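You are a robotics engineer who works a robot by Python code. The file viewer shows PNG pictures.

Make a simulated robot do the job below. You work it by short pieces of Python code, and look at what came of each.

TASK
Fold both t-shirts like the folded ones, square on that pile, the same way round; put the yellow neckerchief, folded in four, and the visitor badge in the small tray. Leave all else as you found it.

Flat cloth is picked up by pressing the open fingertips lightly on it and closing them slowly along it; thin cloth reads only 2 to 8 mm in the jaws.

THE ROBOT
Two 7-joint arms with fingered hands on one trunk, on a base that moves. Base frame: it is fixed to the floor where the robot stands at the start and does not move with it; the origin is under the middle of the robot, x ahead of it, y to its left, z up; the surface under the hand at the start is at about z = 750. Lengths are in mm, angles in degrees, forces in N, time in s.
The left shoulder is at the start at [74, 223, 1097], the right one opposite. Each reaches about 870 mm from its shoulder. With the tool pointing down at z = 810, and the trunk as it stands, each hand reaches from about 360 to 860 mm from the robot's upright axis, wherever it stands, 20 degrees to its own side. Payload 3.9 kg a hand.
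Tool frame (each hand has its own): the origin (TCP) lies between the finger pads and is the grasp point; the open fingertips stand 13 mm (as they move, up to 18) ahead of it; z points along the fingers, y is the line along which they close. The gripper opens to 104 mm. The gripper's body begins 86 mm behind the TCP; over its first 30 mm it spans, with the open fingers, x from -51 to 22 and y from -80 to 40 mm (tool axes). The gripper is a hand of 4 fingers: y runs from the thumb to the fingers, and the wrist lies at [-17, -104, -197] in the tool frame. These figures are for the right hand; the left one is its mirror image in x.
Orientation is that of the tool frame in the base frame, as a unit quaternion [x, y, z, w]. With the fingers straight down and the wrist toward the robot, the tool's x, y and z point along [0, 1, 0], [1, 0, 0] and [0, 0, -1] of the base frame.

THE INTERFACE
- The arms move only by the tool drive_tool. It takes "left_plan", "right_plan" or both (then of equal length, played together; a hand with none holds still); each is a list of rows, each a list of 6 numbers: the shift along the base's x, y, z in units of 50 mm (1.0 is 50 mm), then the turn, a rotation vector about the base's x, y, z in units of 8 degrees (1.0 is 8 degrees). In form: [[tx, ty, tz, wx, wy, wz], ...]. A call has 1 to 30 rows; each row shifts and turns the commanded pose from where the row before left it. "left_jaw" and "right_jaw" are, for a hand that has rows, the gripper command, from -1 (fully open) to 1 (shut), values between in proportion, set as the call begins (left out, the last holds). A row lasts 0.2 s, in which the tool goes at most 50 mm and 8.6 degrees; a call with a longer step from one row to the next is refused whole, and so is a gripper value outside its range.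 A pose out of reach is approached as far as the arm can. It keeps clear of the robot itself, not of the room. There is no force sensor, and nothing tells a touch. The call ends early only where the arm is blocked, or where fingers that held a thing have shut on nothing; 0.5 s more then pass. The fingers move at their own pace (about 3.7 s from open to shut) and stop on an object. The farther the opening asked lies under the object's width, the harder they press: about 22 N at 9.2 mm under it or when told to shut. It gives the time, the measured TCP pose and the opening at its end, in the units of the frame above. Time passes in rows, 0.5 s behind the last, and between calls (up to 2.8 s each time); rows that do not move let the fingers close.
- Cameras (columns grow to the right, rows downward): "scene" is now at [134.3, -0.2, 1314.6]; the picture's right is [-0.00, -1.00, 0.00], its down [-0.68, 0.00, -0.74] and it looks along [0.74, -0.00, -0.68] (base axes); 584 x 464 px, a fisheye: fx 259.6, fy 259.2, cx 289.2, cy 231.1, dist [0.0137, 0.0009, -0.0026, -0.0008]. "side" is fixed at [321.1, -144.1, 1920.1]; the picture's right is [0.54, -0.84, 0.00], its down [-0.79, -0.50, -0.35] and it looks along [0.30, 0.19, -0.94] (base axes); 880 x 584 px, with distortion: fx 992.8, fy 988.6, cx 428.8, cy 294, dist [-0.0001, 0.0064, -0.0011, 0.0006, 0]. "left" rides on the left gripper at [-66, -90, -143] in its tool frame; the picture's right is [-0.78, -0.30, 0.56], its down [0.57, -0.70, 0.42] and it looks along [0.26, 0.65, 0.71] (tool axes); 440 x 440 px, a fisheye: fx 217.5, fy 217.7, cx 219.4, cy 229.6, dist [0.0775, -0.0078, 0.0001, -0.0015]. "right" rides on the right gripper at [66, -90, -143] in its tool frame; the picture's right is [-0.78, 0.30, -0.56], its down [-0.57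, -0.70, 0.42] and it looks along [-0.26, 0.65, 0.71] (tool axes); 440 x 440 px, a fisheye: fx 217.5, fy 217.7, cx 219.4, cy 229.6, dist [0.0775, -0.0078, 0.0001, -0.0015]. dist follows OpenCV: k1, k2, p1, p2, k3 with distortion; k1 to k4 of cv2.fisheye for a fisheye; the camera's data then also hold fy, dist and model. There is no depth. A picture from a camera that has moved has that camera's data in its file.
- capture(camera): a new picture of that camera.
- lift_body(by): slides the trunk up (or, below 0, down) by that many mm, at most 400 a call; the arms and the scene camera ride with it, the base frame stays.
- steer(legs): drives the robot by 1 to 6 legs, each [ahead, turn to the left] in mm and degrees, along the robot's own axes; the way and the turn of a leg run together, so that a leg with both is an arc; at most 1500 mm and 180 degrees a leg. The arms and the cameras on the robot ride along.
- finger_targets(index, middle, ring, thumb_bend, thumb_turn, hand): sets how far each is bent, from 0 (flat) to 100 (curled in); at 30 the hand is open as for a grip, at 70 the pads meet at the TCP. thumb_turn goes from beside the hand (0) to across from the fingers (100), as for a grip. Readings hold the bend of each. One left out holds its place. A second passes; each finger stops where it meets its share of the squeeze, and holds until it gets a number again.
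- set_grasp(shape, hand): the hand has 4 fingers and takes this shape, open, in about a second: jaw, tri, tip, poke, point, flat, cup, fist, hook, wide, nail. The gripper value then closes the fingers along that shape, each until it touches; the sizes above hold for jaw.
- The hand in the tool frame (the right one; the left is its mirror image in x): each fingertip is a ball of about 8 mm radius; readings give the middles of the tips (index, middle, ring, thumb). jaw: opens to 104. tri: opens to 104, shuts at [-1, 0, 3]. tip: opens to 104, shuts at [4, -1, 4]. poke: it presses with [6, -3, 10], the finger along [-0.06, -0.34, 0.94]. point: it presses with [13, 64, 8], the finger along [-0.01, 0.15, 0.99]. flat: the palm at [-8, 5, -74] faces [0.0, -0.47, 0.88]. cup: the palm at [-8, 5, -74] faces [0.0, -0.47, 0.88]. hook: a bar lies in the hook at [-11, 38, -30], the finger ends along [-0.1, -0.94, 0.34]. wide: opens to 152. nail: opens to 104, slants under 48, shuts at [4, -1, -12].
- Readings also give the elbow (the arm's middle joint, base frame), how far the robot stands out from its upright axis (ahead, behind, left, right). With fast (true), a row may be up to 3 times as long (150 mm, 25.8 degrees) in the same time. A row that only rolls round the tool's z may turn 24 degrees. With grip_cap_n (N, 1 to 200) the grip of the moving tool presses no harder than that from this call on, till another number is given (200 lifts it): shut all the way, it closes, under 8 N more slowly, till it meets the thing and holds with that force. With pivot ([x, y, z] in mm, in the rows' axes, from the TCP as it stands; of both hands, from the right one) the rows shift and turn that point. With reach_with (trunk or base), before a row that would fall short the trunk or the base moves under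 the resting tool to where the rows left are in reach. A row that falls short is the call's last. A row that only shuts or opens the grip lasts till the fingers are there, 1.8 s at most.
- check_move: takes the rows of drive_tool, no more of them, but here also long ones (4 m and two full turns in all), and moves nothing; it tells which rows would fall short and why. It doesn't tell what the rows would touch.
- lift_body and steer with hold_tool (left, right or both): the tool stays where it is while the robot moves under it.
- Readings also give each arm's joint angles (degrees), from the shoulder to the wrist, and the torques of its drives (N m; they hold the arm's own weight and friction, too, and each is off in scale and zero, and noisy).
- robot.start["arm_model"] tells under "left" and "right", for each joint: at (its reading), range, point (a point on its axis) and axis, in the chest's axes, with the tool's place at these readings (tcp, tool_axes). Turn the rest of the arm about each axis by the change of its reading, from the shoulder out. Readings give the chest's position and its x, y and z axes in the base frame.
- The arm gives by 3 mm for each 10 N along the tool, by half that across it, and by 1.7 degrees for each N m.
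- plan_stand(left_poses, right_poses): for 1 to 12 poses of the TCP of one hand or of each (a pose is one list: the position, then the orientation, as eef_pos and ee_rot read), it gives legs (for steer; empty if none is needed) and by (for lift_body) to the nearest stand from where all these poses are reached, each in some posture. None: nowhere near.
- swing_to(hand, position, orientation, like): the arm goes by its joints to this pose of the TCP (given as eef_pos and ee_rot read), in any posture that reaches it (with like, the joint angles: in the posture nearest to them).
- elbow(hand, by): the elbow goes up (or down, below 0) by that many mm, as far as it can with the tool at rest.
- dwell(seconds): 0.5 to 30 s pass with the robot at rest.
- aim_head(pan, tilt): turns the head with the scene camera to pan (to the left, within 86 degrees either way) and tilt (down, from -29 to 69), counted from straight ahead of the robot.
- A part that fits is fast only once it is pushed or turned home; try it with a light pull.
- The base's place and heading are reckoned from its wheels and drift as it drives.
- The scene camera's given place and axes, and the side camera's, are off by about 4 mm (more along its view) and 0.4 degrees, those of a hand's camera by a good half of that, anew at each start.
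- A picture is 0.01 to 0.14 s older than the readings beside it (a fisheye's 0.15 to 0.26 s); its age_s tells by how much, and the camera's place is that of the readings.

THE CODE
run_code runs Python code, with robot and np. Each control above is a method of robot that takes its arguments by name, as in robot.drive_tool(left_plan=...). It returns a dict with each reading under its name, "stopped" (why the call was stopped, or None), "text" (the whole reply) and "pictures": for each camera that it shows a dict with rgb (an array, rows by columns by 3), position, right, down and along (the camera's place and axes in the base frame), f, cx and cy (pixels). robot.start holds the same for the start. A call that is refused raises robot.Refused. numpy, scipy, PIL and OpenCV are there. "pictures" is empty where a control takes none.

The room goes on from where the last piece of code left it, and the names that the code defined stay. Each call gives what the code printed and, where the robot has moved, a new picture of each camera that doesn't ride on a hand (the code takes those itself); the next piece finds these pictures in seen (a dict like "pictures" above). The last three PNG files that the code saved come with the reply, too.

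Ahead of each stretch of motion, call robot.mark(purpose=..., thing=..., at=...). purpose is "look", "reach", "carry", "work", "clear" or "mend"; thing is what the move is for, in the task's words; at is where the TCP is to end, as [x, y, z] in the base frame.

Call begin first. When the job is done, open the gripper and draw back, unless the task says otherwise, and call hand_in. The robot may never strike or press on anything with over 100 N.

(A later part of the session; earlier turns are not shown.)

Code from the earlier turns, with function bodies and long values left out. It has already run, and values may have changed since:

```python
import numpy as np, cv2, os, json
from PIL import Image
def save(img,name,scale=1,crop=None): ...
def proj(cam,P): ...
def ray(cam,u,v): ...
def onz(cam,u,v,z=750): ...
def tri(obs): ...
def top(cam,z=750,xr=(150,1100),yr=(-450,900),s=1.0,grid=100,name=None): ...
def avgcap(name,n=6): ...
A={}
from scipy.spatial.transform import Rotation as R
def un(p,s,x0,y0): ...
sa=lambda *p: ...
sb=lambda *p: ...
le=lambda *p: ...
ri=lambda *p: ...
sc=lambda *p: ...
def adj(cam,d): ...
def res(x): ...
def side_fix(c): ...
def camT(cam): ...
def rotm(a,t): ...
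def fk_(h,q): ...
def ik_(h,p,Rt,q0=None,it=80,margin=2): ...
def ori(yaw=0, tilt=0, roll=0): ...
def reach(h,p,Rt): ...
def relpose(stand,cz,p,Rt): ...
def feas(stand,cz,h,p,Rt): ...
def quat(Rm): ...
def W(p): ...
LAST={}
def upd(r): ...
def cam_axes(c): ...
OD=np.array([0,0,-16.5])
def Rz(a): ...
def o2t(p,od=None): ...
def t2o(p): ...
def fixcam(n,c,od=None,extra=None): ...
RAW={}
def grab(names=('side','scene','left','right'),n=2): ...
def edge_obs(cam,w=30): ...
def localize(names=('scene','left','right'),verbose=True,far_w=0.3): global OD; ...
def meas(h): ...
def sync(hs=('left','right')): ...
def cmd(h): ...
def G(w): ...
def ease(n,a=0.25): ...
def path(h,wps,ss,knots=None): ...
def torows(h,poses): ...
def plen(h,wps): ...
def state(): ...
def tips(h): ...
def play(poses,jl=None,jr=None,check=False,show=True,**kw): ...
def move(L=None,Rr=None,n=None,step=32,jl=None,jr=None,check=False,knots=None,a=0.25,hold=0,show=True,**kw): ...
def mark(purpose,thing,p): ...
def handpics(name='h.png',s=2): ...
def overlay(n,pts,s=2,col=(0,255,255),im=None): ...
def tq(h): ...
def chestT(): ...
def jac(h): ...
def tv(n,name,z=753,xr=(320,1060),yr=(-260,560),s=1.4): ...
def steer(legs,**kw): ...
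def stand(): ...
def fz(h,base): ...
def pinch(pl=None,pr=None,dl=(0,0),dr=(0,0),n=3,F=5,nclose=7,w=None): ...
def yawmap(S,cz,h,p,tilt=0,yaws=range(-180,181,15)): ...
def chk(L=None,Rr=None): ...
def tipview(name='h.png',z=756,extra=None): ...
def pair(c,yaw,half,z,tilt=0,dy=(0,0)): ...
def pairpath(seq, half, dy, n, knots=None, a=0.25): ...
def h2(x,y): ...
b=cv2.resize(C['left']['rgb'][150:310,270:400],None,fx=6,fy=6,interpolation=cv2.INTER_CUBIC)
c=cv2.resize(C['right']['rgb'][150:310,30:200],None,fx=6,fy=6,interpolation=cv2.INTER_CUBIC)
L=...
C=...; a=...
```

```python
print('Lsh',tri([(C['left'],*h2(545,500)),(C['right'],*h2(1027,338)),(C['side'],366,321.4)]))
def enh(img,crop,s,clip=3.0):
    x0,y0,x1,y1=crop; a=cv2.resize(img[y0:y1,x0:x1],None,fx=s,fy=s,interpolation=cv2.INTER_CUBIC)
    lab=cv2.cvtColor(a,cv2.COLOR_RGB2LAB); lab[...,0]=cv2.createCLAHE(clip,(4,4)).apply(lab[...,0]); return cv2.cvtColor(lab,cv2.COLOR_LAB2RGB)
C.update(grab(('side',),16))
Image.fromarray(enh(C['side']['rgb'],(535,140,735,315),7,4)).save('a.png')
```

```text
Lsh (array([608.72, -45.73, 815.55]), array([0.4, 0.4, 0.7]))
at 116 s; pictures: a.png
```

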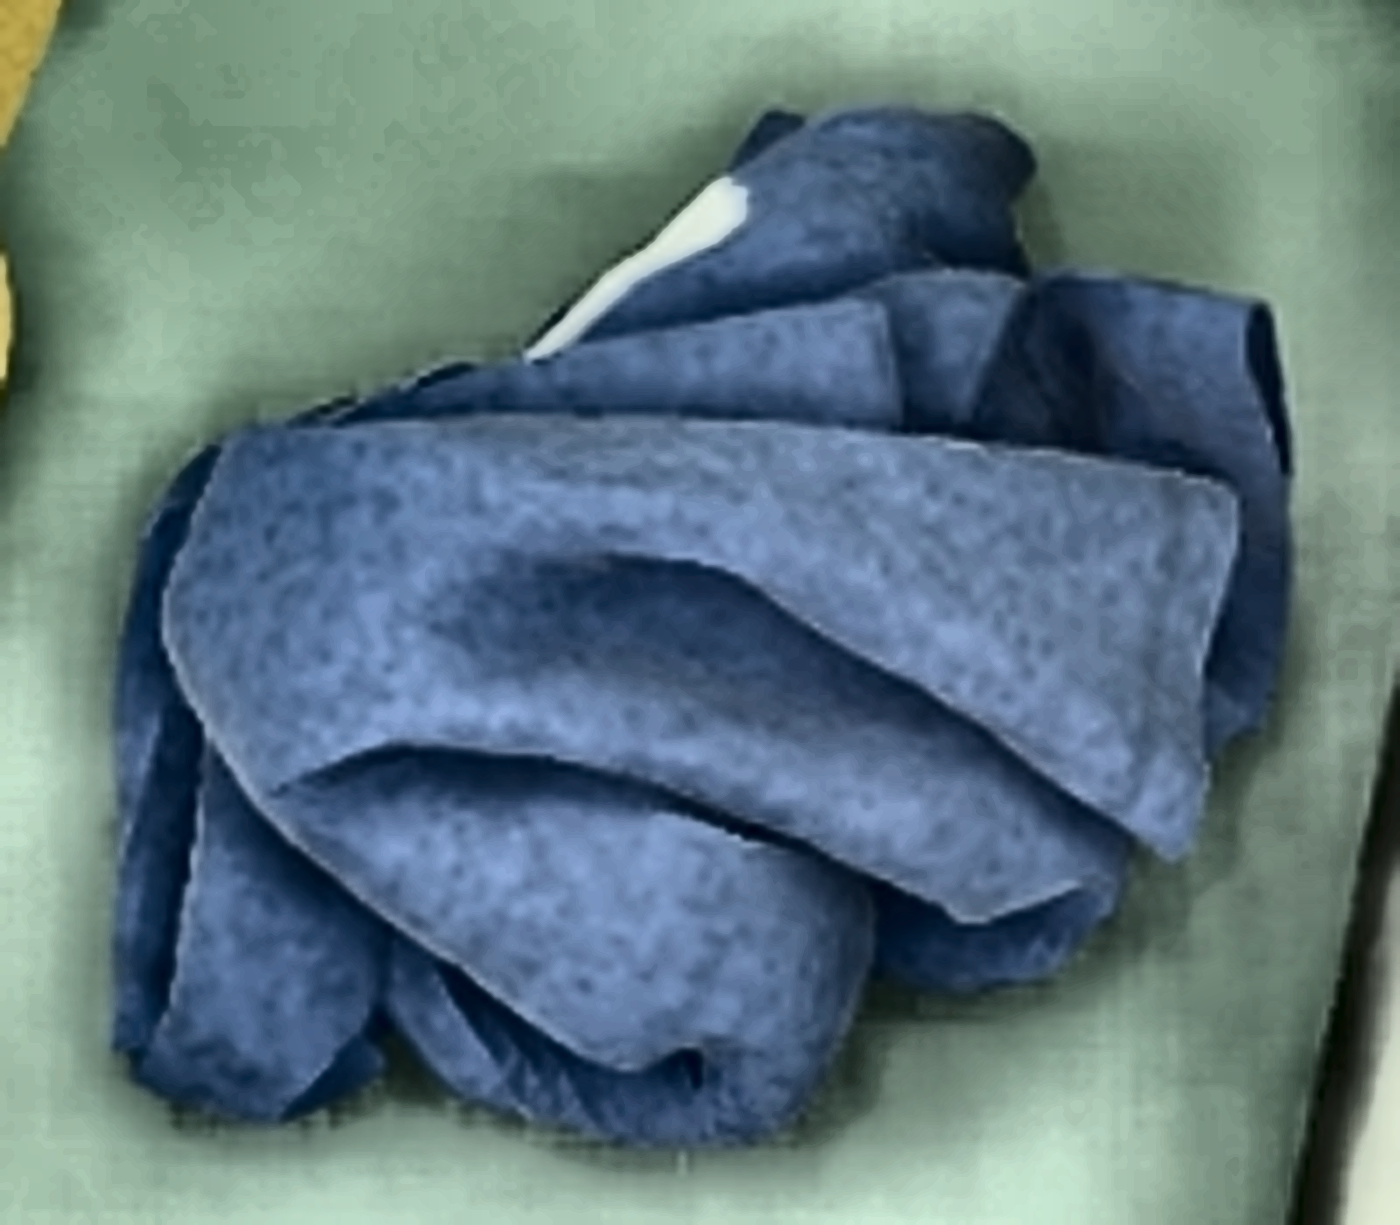

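```python
mark('reach','the blue t-shirt',[735,-333,900])
steer([[200,0]])
C=grab(n=4); localize(); C={n:fixcam(n,RAW[n]) for n in RAW}; print(stand()); state(); print(LAST['left_elbow'],LAST['right_elbow'])
handpics('h1.png')
```

```text
OD [  2.37   2.49 -15.94]
scene {'near': (34, -0.3), 'far': (30, -2.5), 'left': (36, -0.1), 'right': (15, -3.0)}
left {'far': (1, -0.7), 'right': (2, 1.9)}
right {'far': (5, -0.2)}
[ 164.81   90.26  -29.28 1226.  ]
left [766.  -66.  898.8] err [0. 0. 0.] rot err 0.0 w 29.2 q [80.9, 71.1, -115.4, 105.4, 1.3, -13.4, 98.7] tq [15.64, 5.38, 7.5, -0.32, -0.08, -0.04, 0.05]
right [ 726.  -330.4  899. ] err [0. 0. 0.] rot err 0.0 w 60.1 q [37.2, 19.7, -25.0, 80.6, 36.2, -63.1, -2.8] tq [16.29, 1.89, 4.69, 7.66, -0.88, 0.8, 0.02]
[502.1, 492.0, 1266.1] [335.1, -212.2, 1025.0]
at 118 s; pictures: scene, side, h1.png
```

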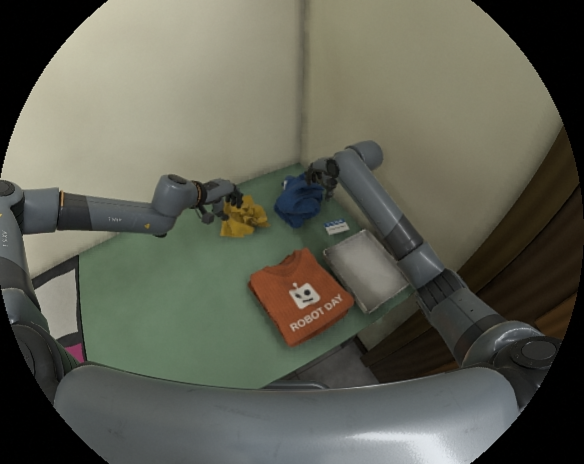

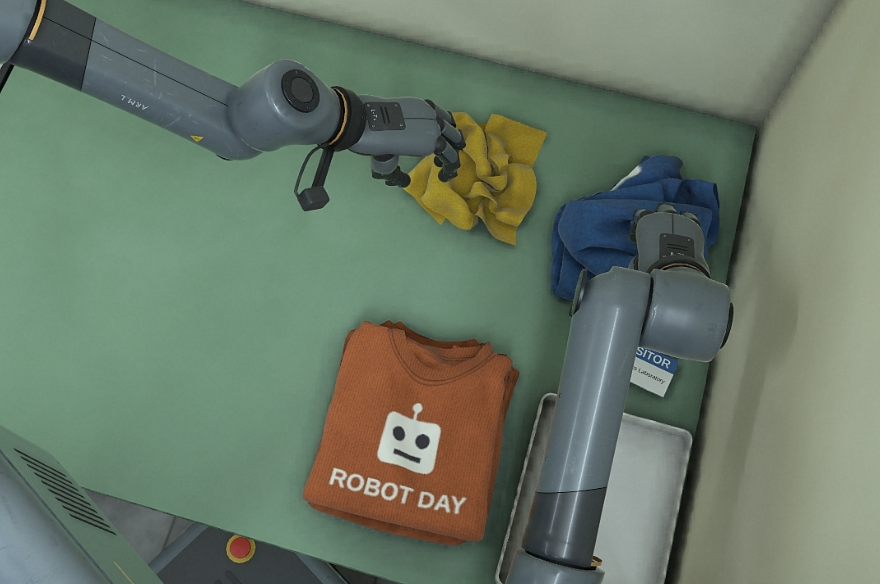

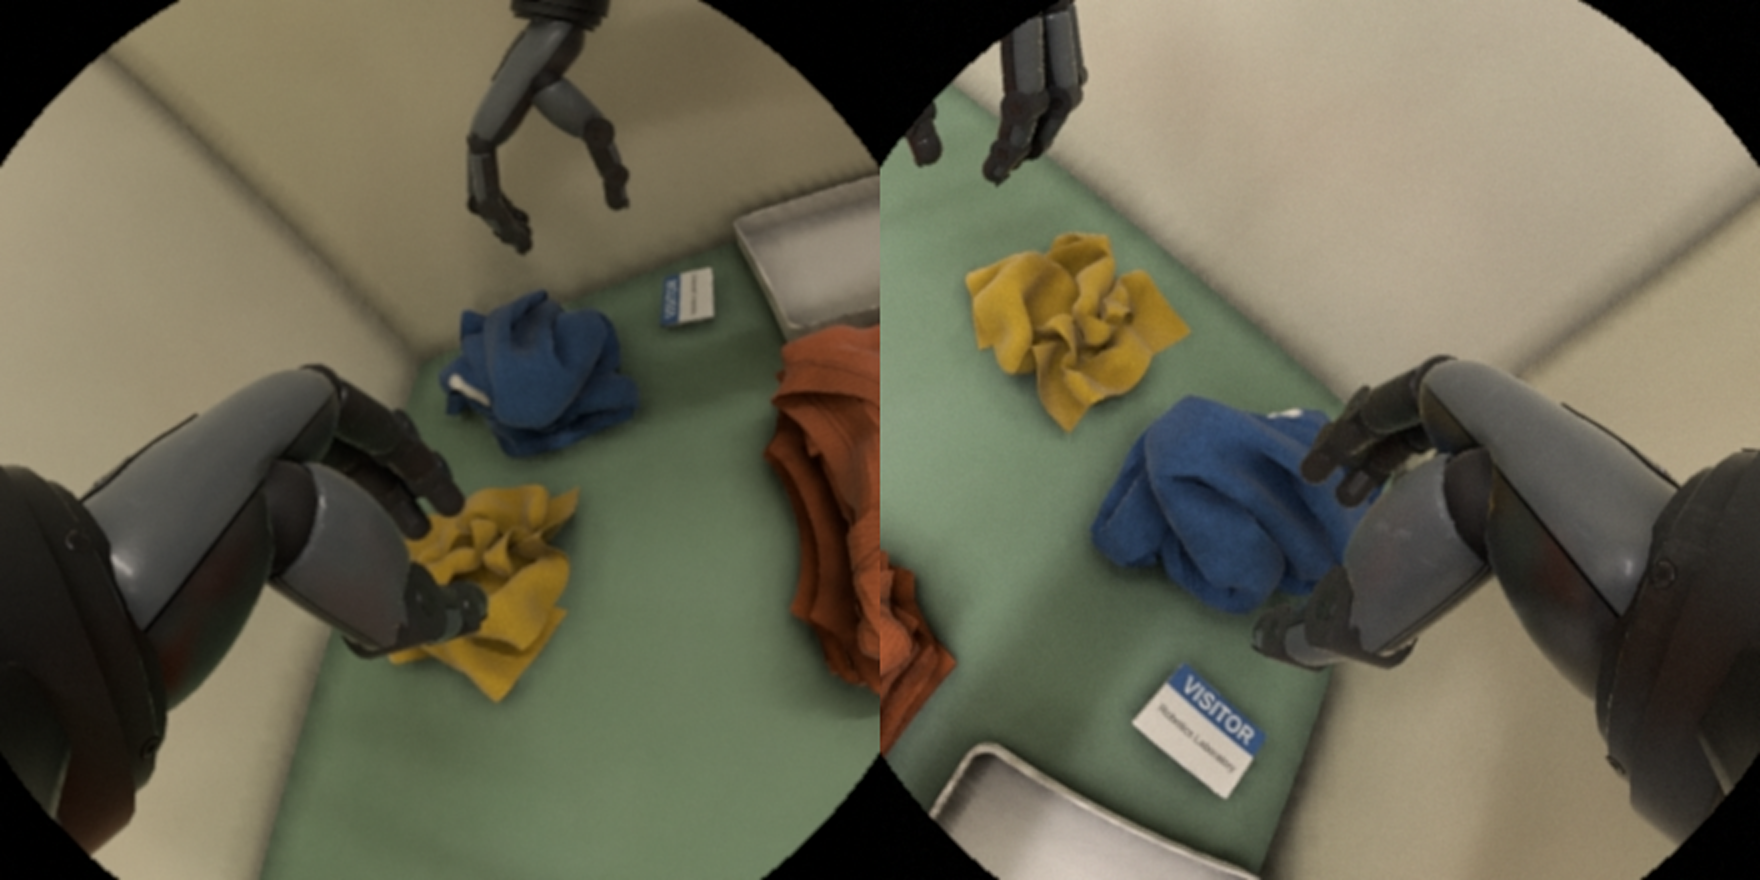

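```python
SB=dict(camT(side_fix(A['side'])))
C.update(grab(('left','right','scene'),10))
a=enh(C['left']['rgb'],(210,135,330,240),7); b=enh(C['right']['rgb'],(95,190,250,315),6); c=enh(C['scene']['rgb'],(265,160,345,235),10)
Image.fromarray(np.hstack([a[:735],b[:735]])).save('a.png'); Image.fromarray(c).save('b.png')
def epi(camA,uv,camB,zs=(750,775,800,825,850)):
    for z in zs:
        P=onz(camA,*uv,z); print(z,np.round(P),np.round(proj(camB,P),1))
for uv in((711.7,210),(703.6,262),(716,183.5),(661.4,183.6),(620,205),(565,215)):
    print(uv); epi(SB,uv,C['left'])
```

```text
(711.7, 210)
750 [ 901. -420.  750.] [247.9 172.7]
775 [ 887. -416.  775.] [246.9 164.8]
800 [ 873. -411.  800.] [245.8 156.3]
825 [ 860. -407.  825.] [244.5 147.1]
850 [ 846. -403.  850.] [243.1 137. ]
(703.6, 262)
750 [ 825. -423.  750.] [274.7 161.7]
775 [ 813. -419.  775.] [274.2 153.1]
800 [ 802. -415.  800.] [273.6 143.8]
825 [ 790. -411.  825.] [272.9 133.7]
850 [ 778. -407.  850.] [272.  122.7]
(716, 183.5)
750 [ 940. -418.  750.] [235.1 178. ]
775 [ 926. -414.  775.] [233.9 170.6]
800 [ 911. -410.  800.] [232.5 162.5]
825 [ 897. -406.  825.] [231.  153.7]
850 [ 882. -402.  850.] [229.4 144.1]
(661.4, 183.6)
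750 [ 920. -349.  750.] [236.6 194.8]
775 [ 906. -347.  775.] [235.3 186.9]
800 [ 892. -344.  800.] [233.9 178.2]
825 [ 878. -342.  825.] [232.2 168.7]
850 [ 864. -339.  850.] [230.4 158.2]
(620, 205)
750 [ 875. -304.  750.] [250.2 204.4]
775 [ 862. -302.  775.] [249.1 195.7]
800 [ 849. -301.  800.] [247.9 186.2]
825 [ 836. -299.  825.] [246.5 175.7]
850 [ 823. -298.  850.] [245. 164.]
(565, 215)
750 [ 841. -239.  750.] [260.3 226.1]
775 [ 829. -239.  775.] [259.6 216.9]
800 [ 816. -238.  800.] [258.6 206.6]
825 [ 804. -238.  825.] [257.6 195.1]
850 [ 792. -238.  850.] [256.3 182.1]
at 118 s; pictures: a.png, b.png
```

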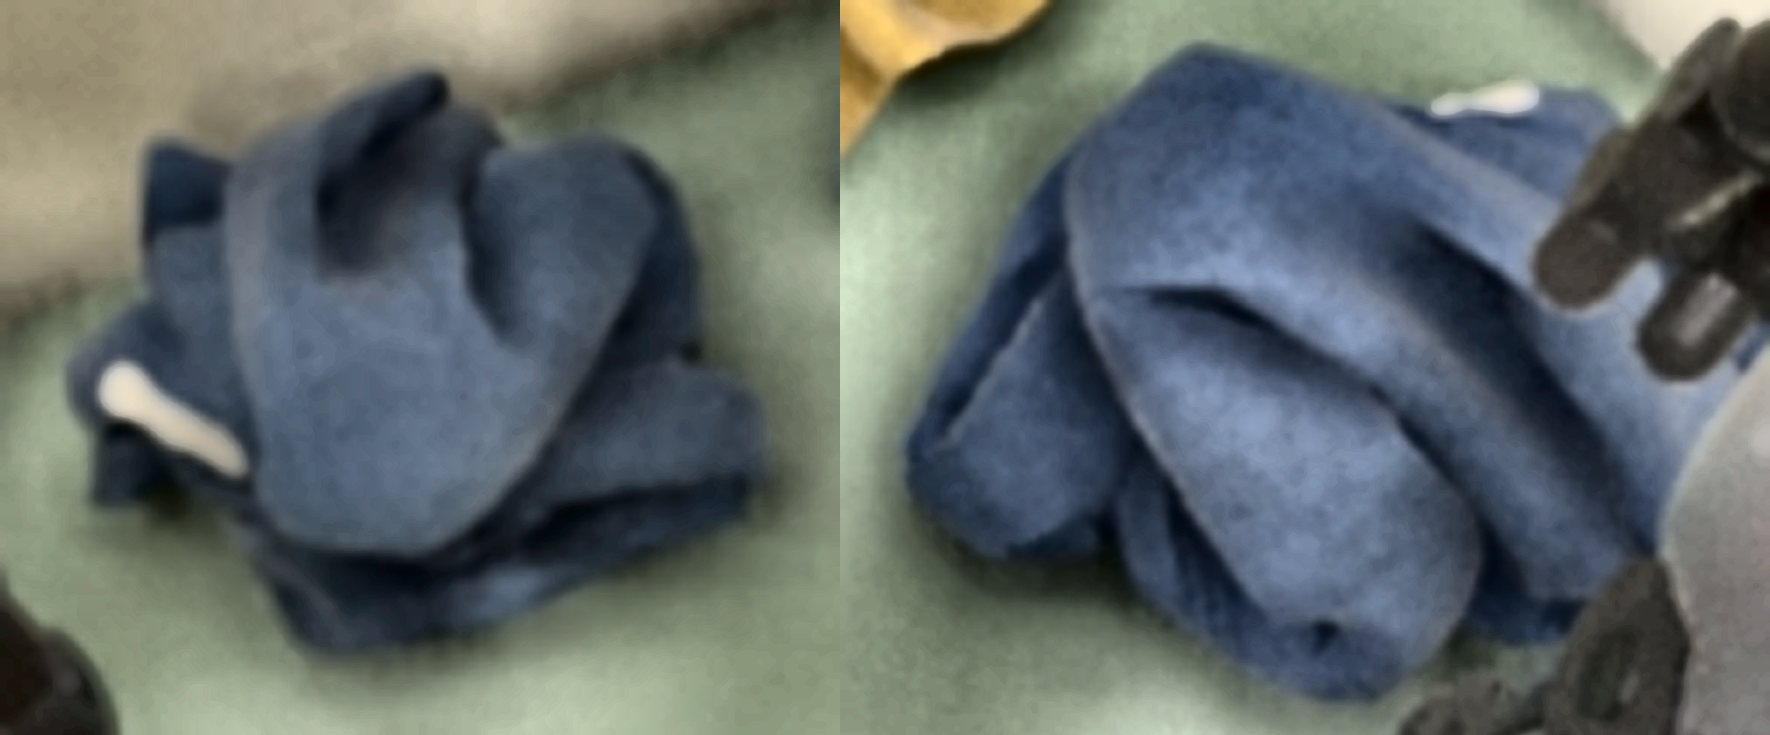

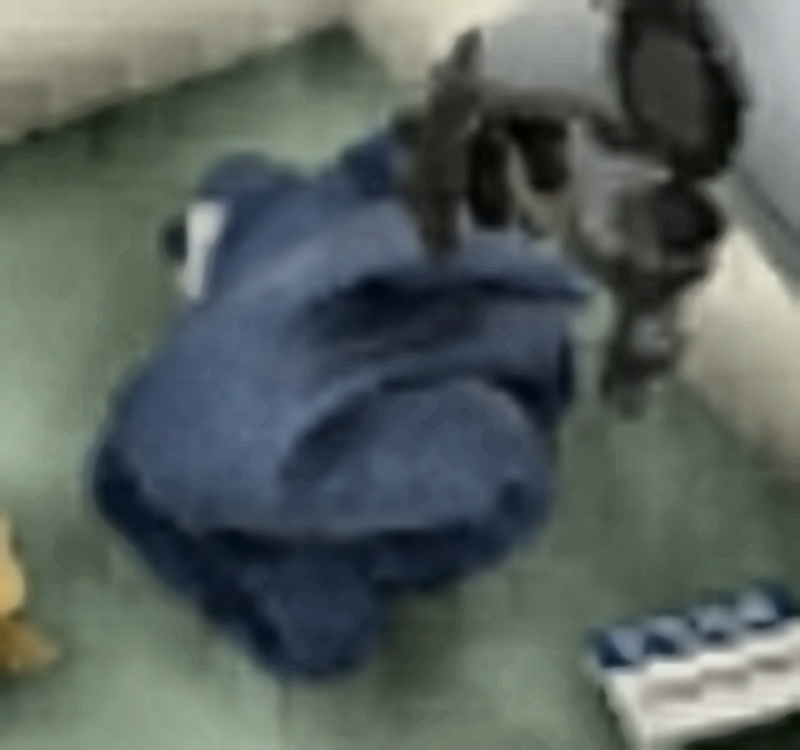

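```python
mark('reach','the blue t-shirt, hem corner',[836,-388,805])
L=[([700,60,950],ori(-45,15)),([640,220,990],ori(-30,20))]
Rr=[([728,-345,905],ori(-10,22)),([742,-356,905],ori(-20,40))]
if chk(L,Rr):
    move(L,Rr,jr=G(32))
    upd(robot.lift_body(by=-70)); sync(); state(); print(LAST['left_elbow'],LAST['right_elbow'],tips('right'))
    C=grab(n=6)
    Image.fromarray(enh(C['right']['rgb'],(60,120,330,390),6,2)).save('a.png')
```

```text
left hand would fall short: row 2 (row 2: joint 4, 7 at its end (1 is at the shoulder); short by 34.0 mm and 3.0 degrees; another posture of the arm reaches the last pose; with reach_with the robot looks for a place from which the rows are in reach)
at 118 s; pictures: scene, side
```

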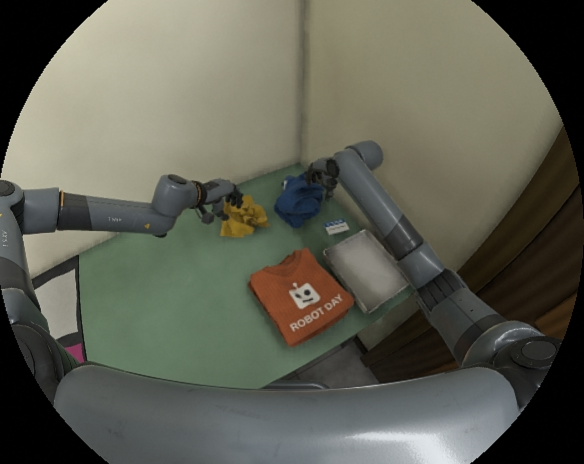

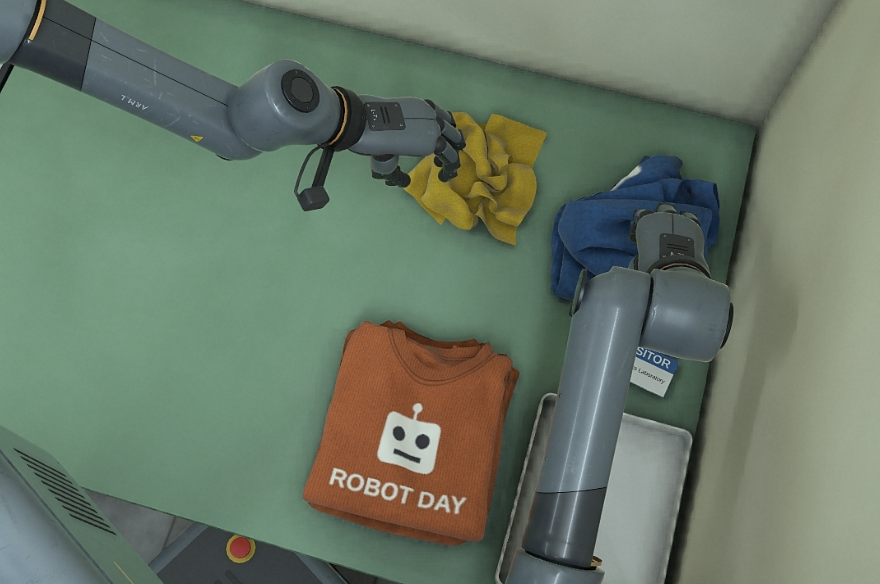

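```python
def swing(h,p,Q,like=None):
    a=dict(hand=h,position=[float(x) for x in t2o(p)],orientation=[float(x) for x in R.from_matrix(Rz(OD[2]).T@Q).as_quat()])
    if like is not None: a['like']=[float(x) for x in like]
    r=upd(robot.swing_to(**a)); sync([h]); return r
S=stand(); q,e,pts=ik_('left',*relpose(S,S[3],[690,130,1000],ori(-35,20)),[15,25,-10,120,20,-70,20]); print(q,e)
swing('left',[690,130,1000],ori(-35,20),q)
if chk(None,Rr):
    move(None,Rr,jr=G(32))
    upd(robot.lift_body(by=-70)); sync(); state(); print(LAST['left_elbow'],LAST['right_elbow'],tips('right'))
    C=grab(n=6)
    Image.fromarray(enh(C['right']['rgb'],(60,120,330,390),6,2)).save('a.png')
```

```text
[  5.33 -21.    19.14 142.     4.96 -94.2  -30.18] 31.849608820248744
every row is in reach
left [ 690.1  130.  1000.1] err [-0.2  0.6 -0.5] rot err 0.3 w 29.2 q [-40.8, 75.5, 30.1, 136.5, -131.1, 37.8, -144.0] tq [3.3, 6.32, 7.07, 1.66, 0.49, -1.0, 0.05]
right [ 740.8 -354.5  906.5] err [-1.2  1.5  1.5] rot err 0.5 w 32.0 q [16.9, 3.9, -17.1, 80.4, -24.6, -20.9, 34.2] tq [12.28, -1.64, 1.39, 9.49, -1.21, 1.06, 0.05]
left [690.1 130.  930.2] err [0. 0. 0.] rot err 0.0 w 29.2 q [-40.7, 75.5, 30.0, 136.4, -131.1, 37.8, -144.2] tq [4.11, 6.31, 6.97, 1.52, 0.41, -1.01, 0.1]
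right [ 741.  -355.8  836.7] err [0. 0. 0.] rot err 0.0 w 32.0 q [17.0, 3.7, -16.8, 80.3, -24.2, -20.9, 33.5] tq [12.09, -1.91, 1.42, 9.01, -1.22, 1.05, 0.09]
[231.1, 620.0, 1119.1] [258.0, -133.8, 888.0] [[ 763.27 -353.92  849.12]
 [ 757.23 -373.32  849.  ]
 [ 747.72 -392.2   851.88]
 [ 725.72 -349.89  819.64]]
at 126 s; pictures: scene, side, a.png
```

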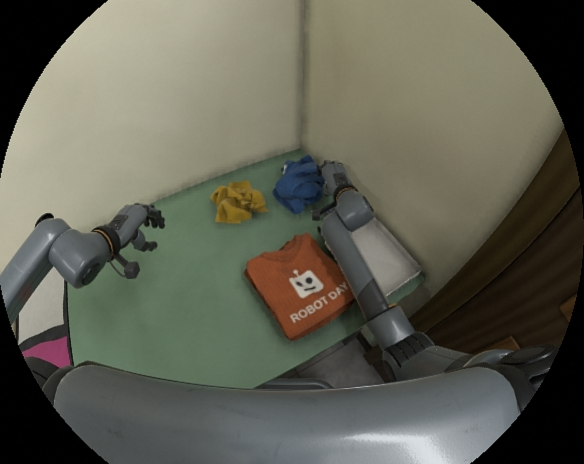

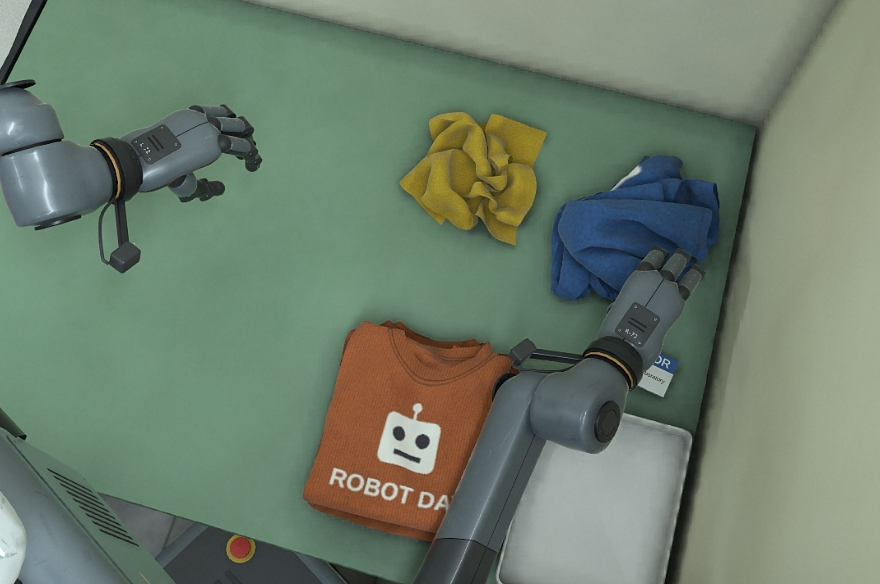

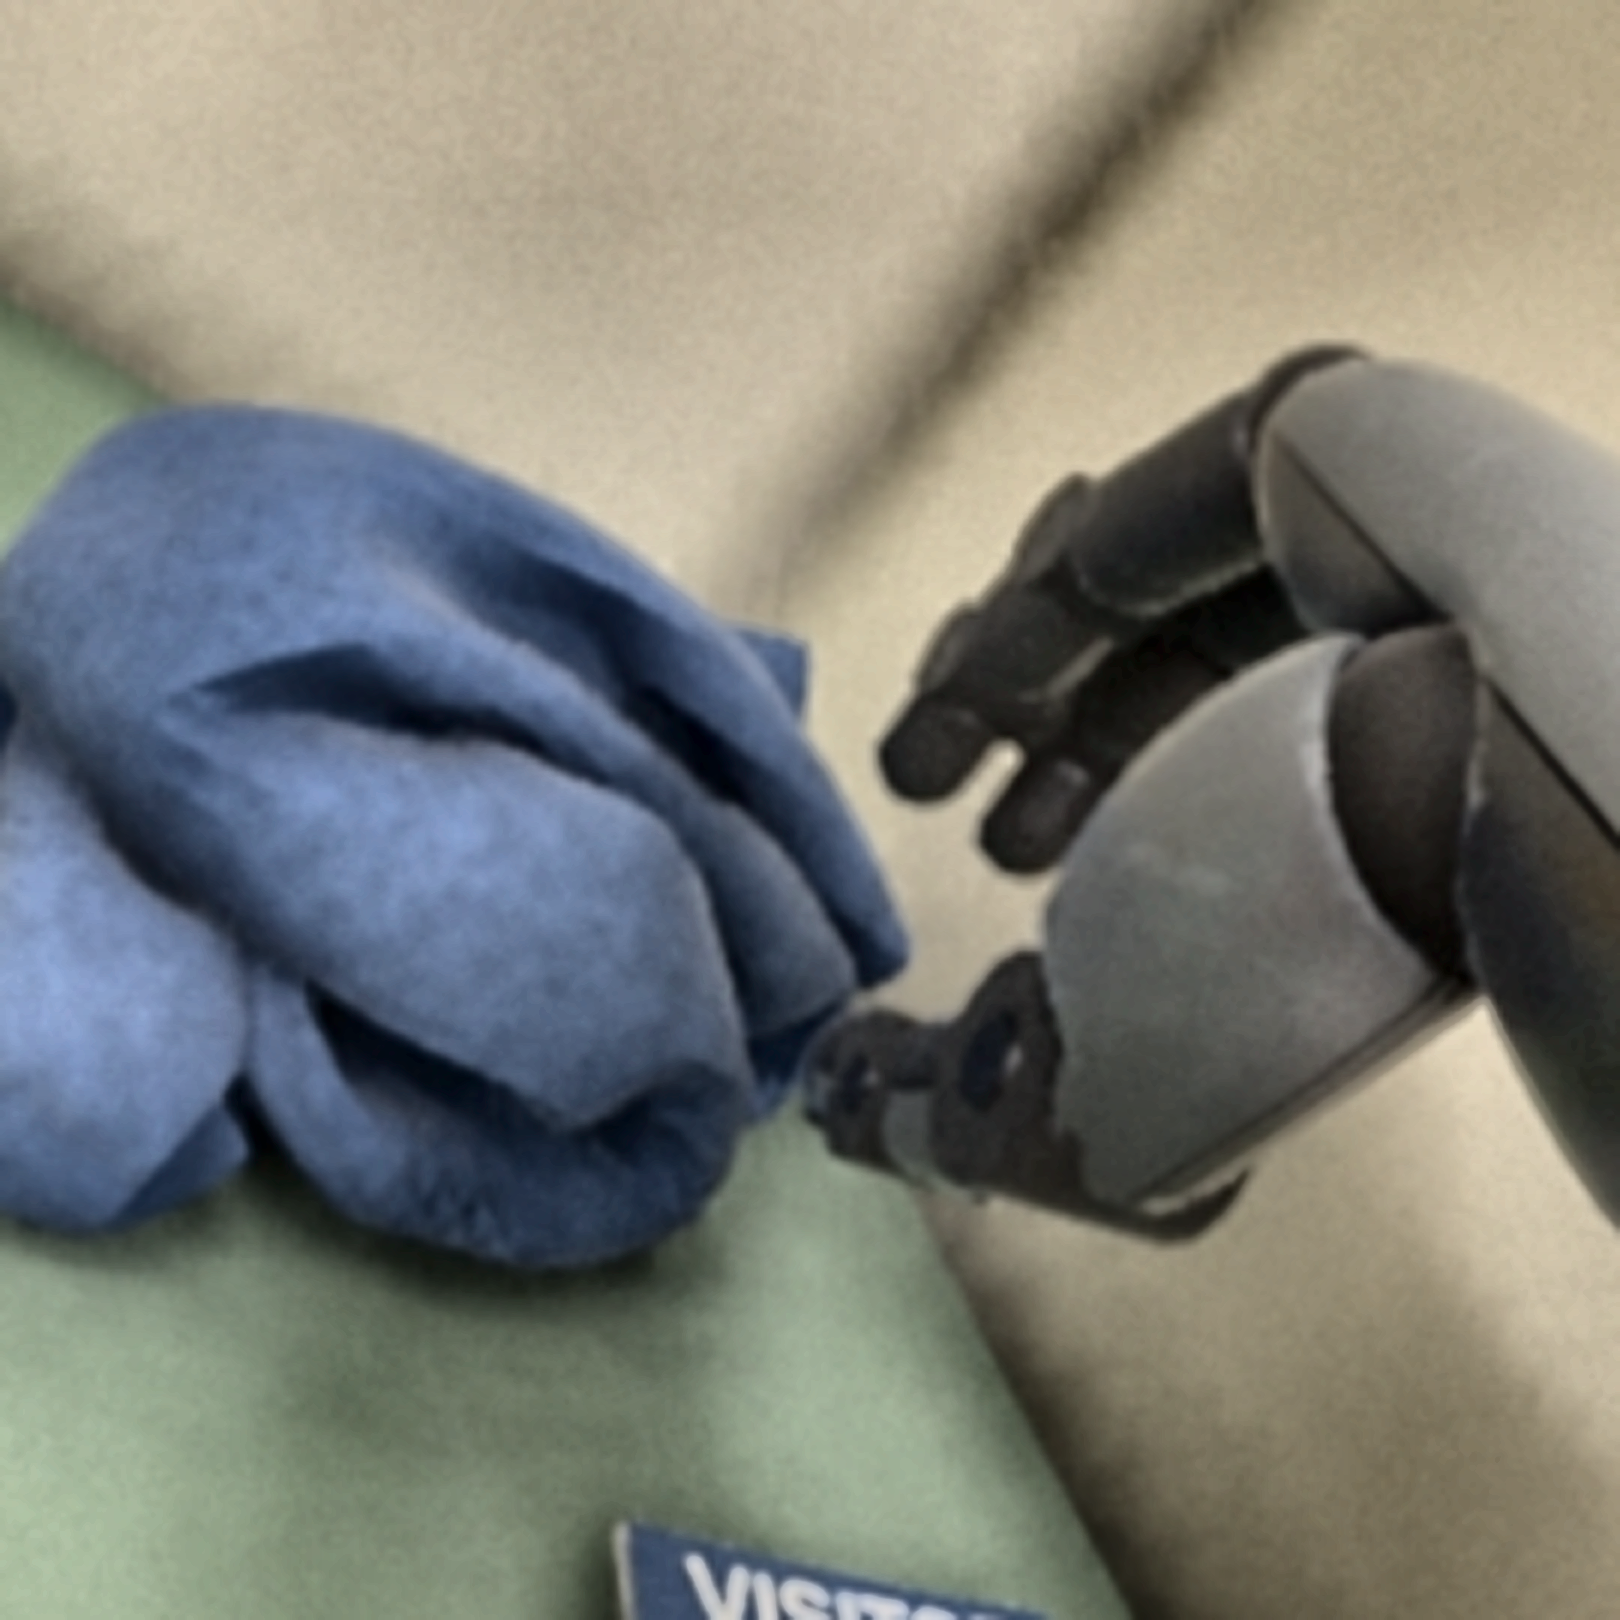

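```python
def r6(x,y): return un((x,y),6,60,120)
def s7(x,y): return un((x,y),7,535,140)
print('K',tri([(C['right'],*r6(905,950)),(SB,*s7(1180,858))]))
print('pleat2 tip',tri([(C['right'],*r6(755,1035)),(SB,*s7(975,922))]))
print('lobe',tri([(C['right'],*r6(565,1130)),(SB,*s7(635,1072))]))
print('crease',tri([(C['right'],*r6(195,690)),(SB,*s7(275,795))]))
print('B',tri([(C['right'],*r6(805,645)),(SB,*s7(1265,303))]))
for uv in (s7(1000,750),s7(900,690),s7(1237,490),s7(1050,600)):
    print(uv)
    for z in(790,800,810,820,830):
        P=onz(SB,*uv,z); print('  ',np.round(P),np.round((proj(C['right'],P)-[60,120]+.5)*6))
```

```text
K (array([ 801.52, -413.99,  800.33]), array([0.6, 0.6]))
pleat2 tip (array([ 789.49, -386.26,  776.99]), array([0.7, 0.7]))
lobe (array([ 745.01, -334.52,  777.43]), array([0.4, 0.4]))
crease (array([ 766.47, -261.93,  805.71]), array([1.3, 1.3]))
B (array([ 898.27, -405.49,  823.1 ]), array([0.5, 0.5]))
(677.4285714285714, 246.71428571428572)
   [ 818. -382.  790.] [737. 890.]
   [ 813. -380.  800.] [767. 865.]
   [ 808. -379.  810.] [799. 838.]
   [ 803. -378.  820.] [833. 810.]
   [ 798. -376.  830.] [869. 781.]
(663.1428571428571, 238.14285714285714)
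   [ 824. -363.  790.] [654. 836.]
   [ 819. -361.  800.] [683. 810.]
   [ 814. -360.  810.] [715. 782.]
   [ 809. -359.  820.] [748. 752.]
   [ 804. -358.  830.] [783. 721.]
(711.2857142857142, 209.57142857142856)
   [ 879. -412.  790.] [768. 791.]
   [ 874. -411.  800.] [793. 769.]
   [ 868. -409.  810.] [819. 747.]
   [ 863. -408.  820.] [846. 723.]
   [ 858. -406.  830.] [875. 698.]
(684.5714285714286, 225.28571428571428)
   [ 849. -385.  790.] [711. 813.]
   [ 844. -383.  800.] [738. 789.]
   [ 838. -382.  810.] [767. 764.]
   [ 833. -380.  820.] [797. 737.]
   [ 828. -379.  830.] [829. 709.]
at 126 s; pictures: none, as the robot has not moved
```

```python
Rr=[([790,-378,824],ori(-20,38)),([820,-391,811],ori(-20,36))]
if chk(None,Rr+[([826,-393,808],ori(-20,36)),([820,-360,900],ori(-20,40))]):
    move(None,Rr,n=6)
    move(None,[([826,-393,808],None)],n=6,jr=1,hold=2,a=0); print(LAST['right_fingertips'])
    mark('carry','the blue t-shirt to the free table',[700,250,1300])
    move(None,[([824,-385,845],None),([820,-355,905],ori(-20,40))],n=6)
    C=grab(); handpics('h1.png')
```

```text
every row is in reach
left [690.4 130.3 929.9] err [ 0.3  0.2 -0.3] rot err 0.1 w 29.2 q [-40.7, 75.4, 30.0, 136.4, -131.1, 37.8, -144.1] tq [3.41, 7.25, 7.03, 1.58, 0.57, -0.97, 0.01]
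right [ 820.4 -390.7  809.9] err [ 0.4  0.3 -1.1] rot err 0.5 w 32.0 q [37.9, 1.2, -11.2, 46.6, -32.6, -11.9, 45.8] tq [16.31, -0.27, 1.26, 9.64, -1.05, 0.77, 0.12]
left [690.4 130.1 929.8] err [ 0.3  0.  -0.4] rot err 0.1 w 29.2 q [-40.7, 75.5, 30.0, 136.4, -131.0, 37.8, -144.2] tq [3.61, 6.72, 7.2, 1.74, 0.49, -0.89, 0.05]
right [ 826.2 -392.7  807.6] err [ 0.2  0.3 -0.4] rot err 0.5 w 0.0 q [39.8, -0.4, -7.7, 42.8, -35.9, -9.7, 46.0] tq [17.04, 0.27, 0.38, 9.17, -0.92, 0.82, 0.08]
[[7.0, 5.6, 4.8], [-10.4, 4.7, 5.0], [-28.8, -0.1, 1.8], [-1.4, -12.4, 4.1]]
left [690.5 130.  929.7] err [ 0.4 -0.  -0.5] rot err 0.1 w 29.2 q [-40.7, 75.5, 30.1, 136.4, -131.0, 37.8, -144.2] tq [3.24, 6.53, 7.32, 2.02, 0.52, -0.86, 0.06]
right [ 820.7 -354.4  904.3] err [ 0.7  0.6 -0.7] rot err 0.3 w 0.0 q [36.9, 13.2, -29.7, 68.0, -23.9, -27.7, 55.7] tq [16.22, 0.95, 3.84, 8.94, -1.06, 0.66, 0.04]
at 132 s; pictures: scene, side, h1.png
```

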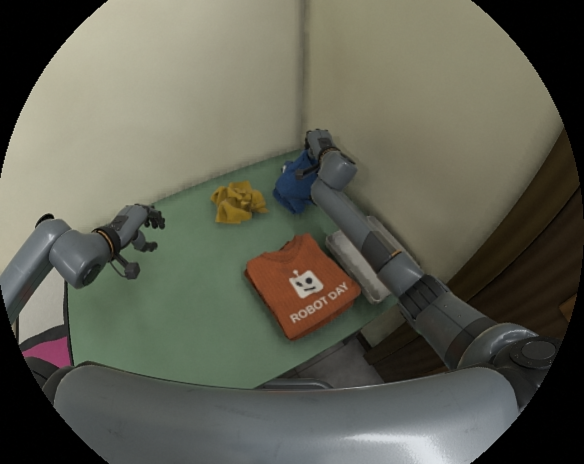

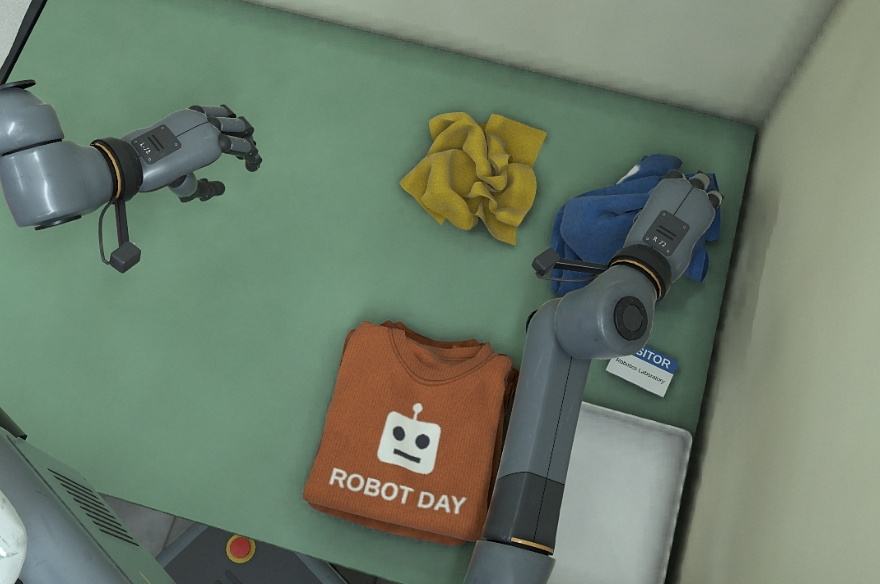

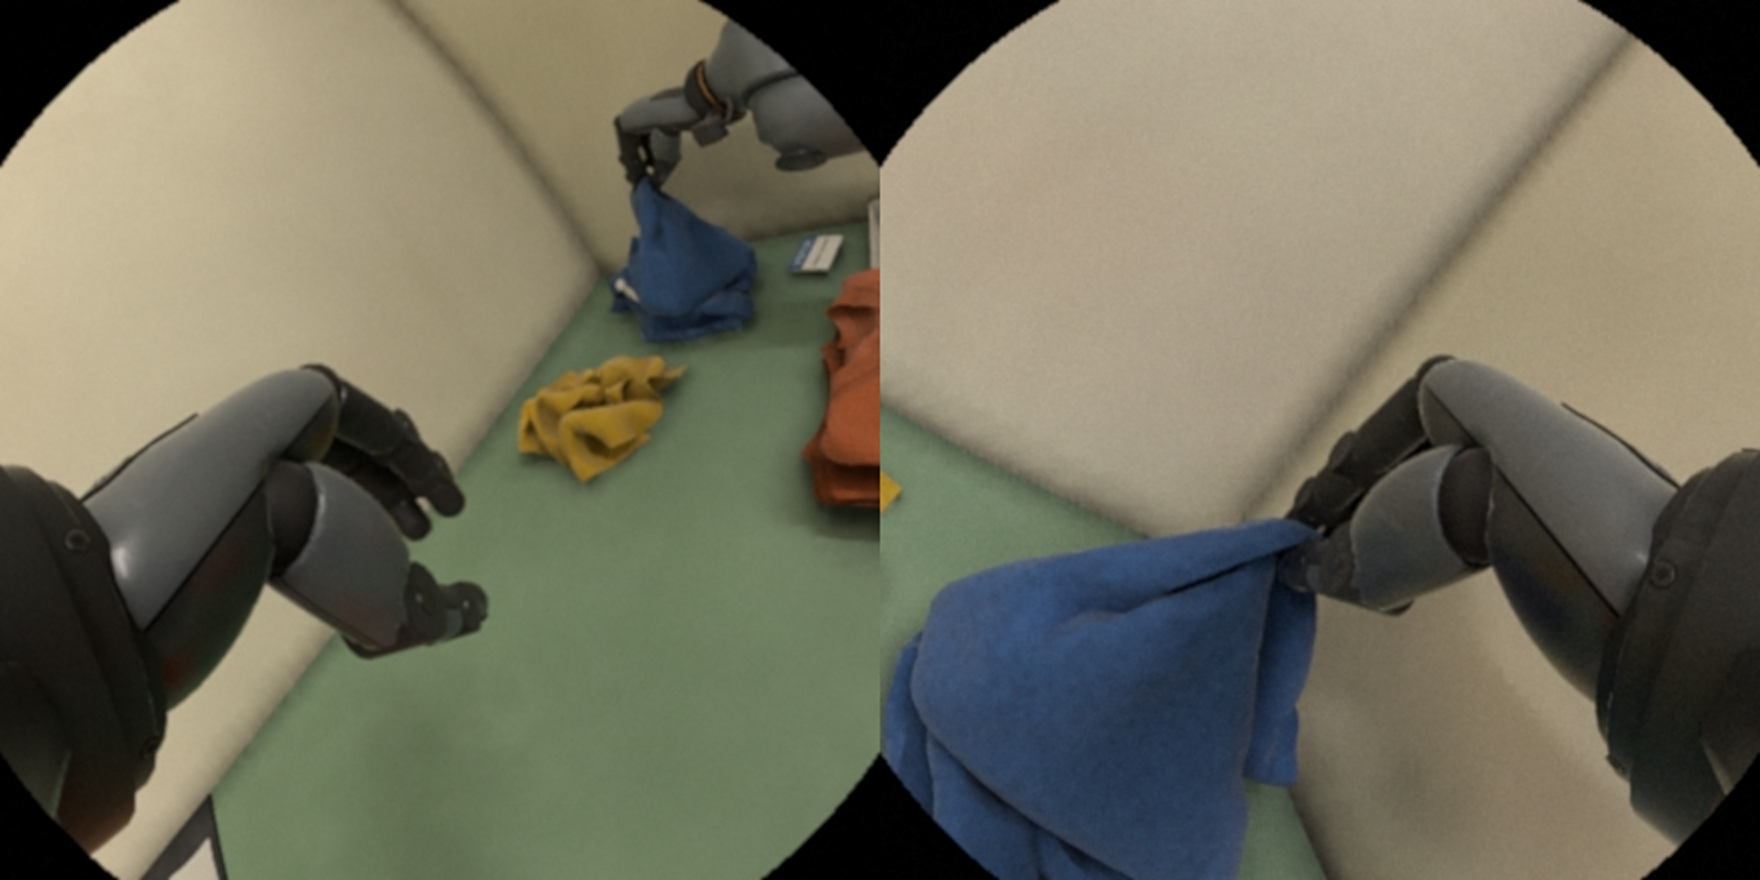

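```python
Rr=[([815,-320,1000],ori(-20,50)),([805,-300,1130],ori(-20,62))]
if chk(None,Rr):
    move(None,Rr,show=False)
    upd(robot.lift_body(by=270)); sync(); state(); print(LAST['trunk travel left (down, up)'])
    C=grab(n=4); handpics('h1.png'); save(C['scene']['rgb'],'b.png',5,(220,90,420,300))
```

```text
every row is in reach
left [ 690.7  130.1 1199. ] err [0. 0. 0.] rot err 0.0 w 29.2 q [-40.7, 75.3, 30.0, 136.5, -131.1, 37.8, -144.1] tq [3.64, 7.19, 7.39, 2.08, 0.56, -0.8, 0.02]
right [ 805.6 -299.5 1398.1] err [0. 0. 0.] rot err 0.0 w 0.0 q [39.6, 11.3, -25.9, 88.4, -36.2, -34.7, 57.5] tq [16.6, 0.5, 4.1, 8.2, -1.07, 0.68, 0.02]
[-879.0, 61.0]
at 139 s; pictures: scene, side, h1.png, b.png
```

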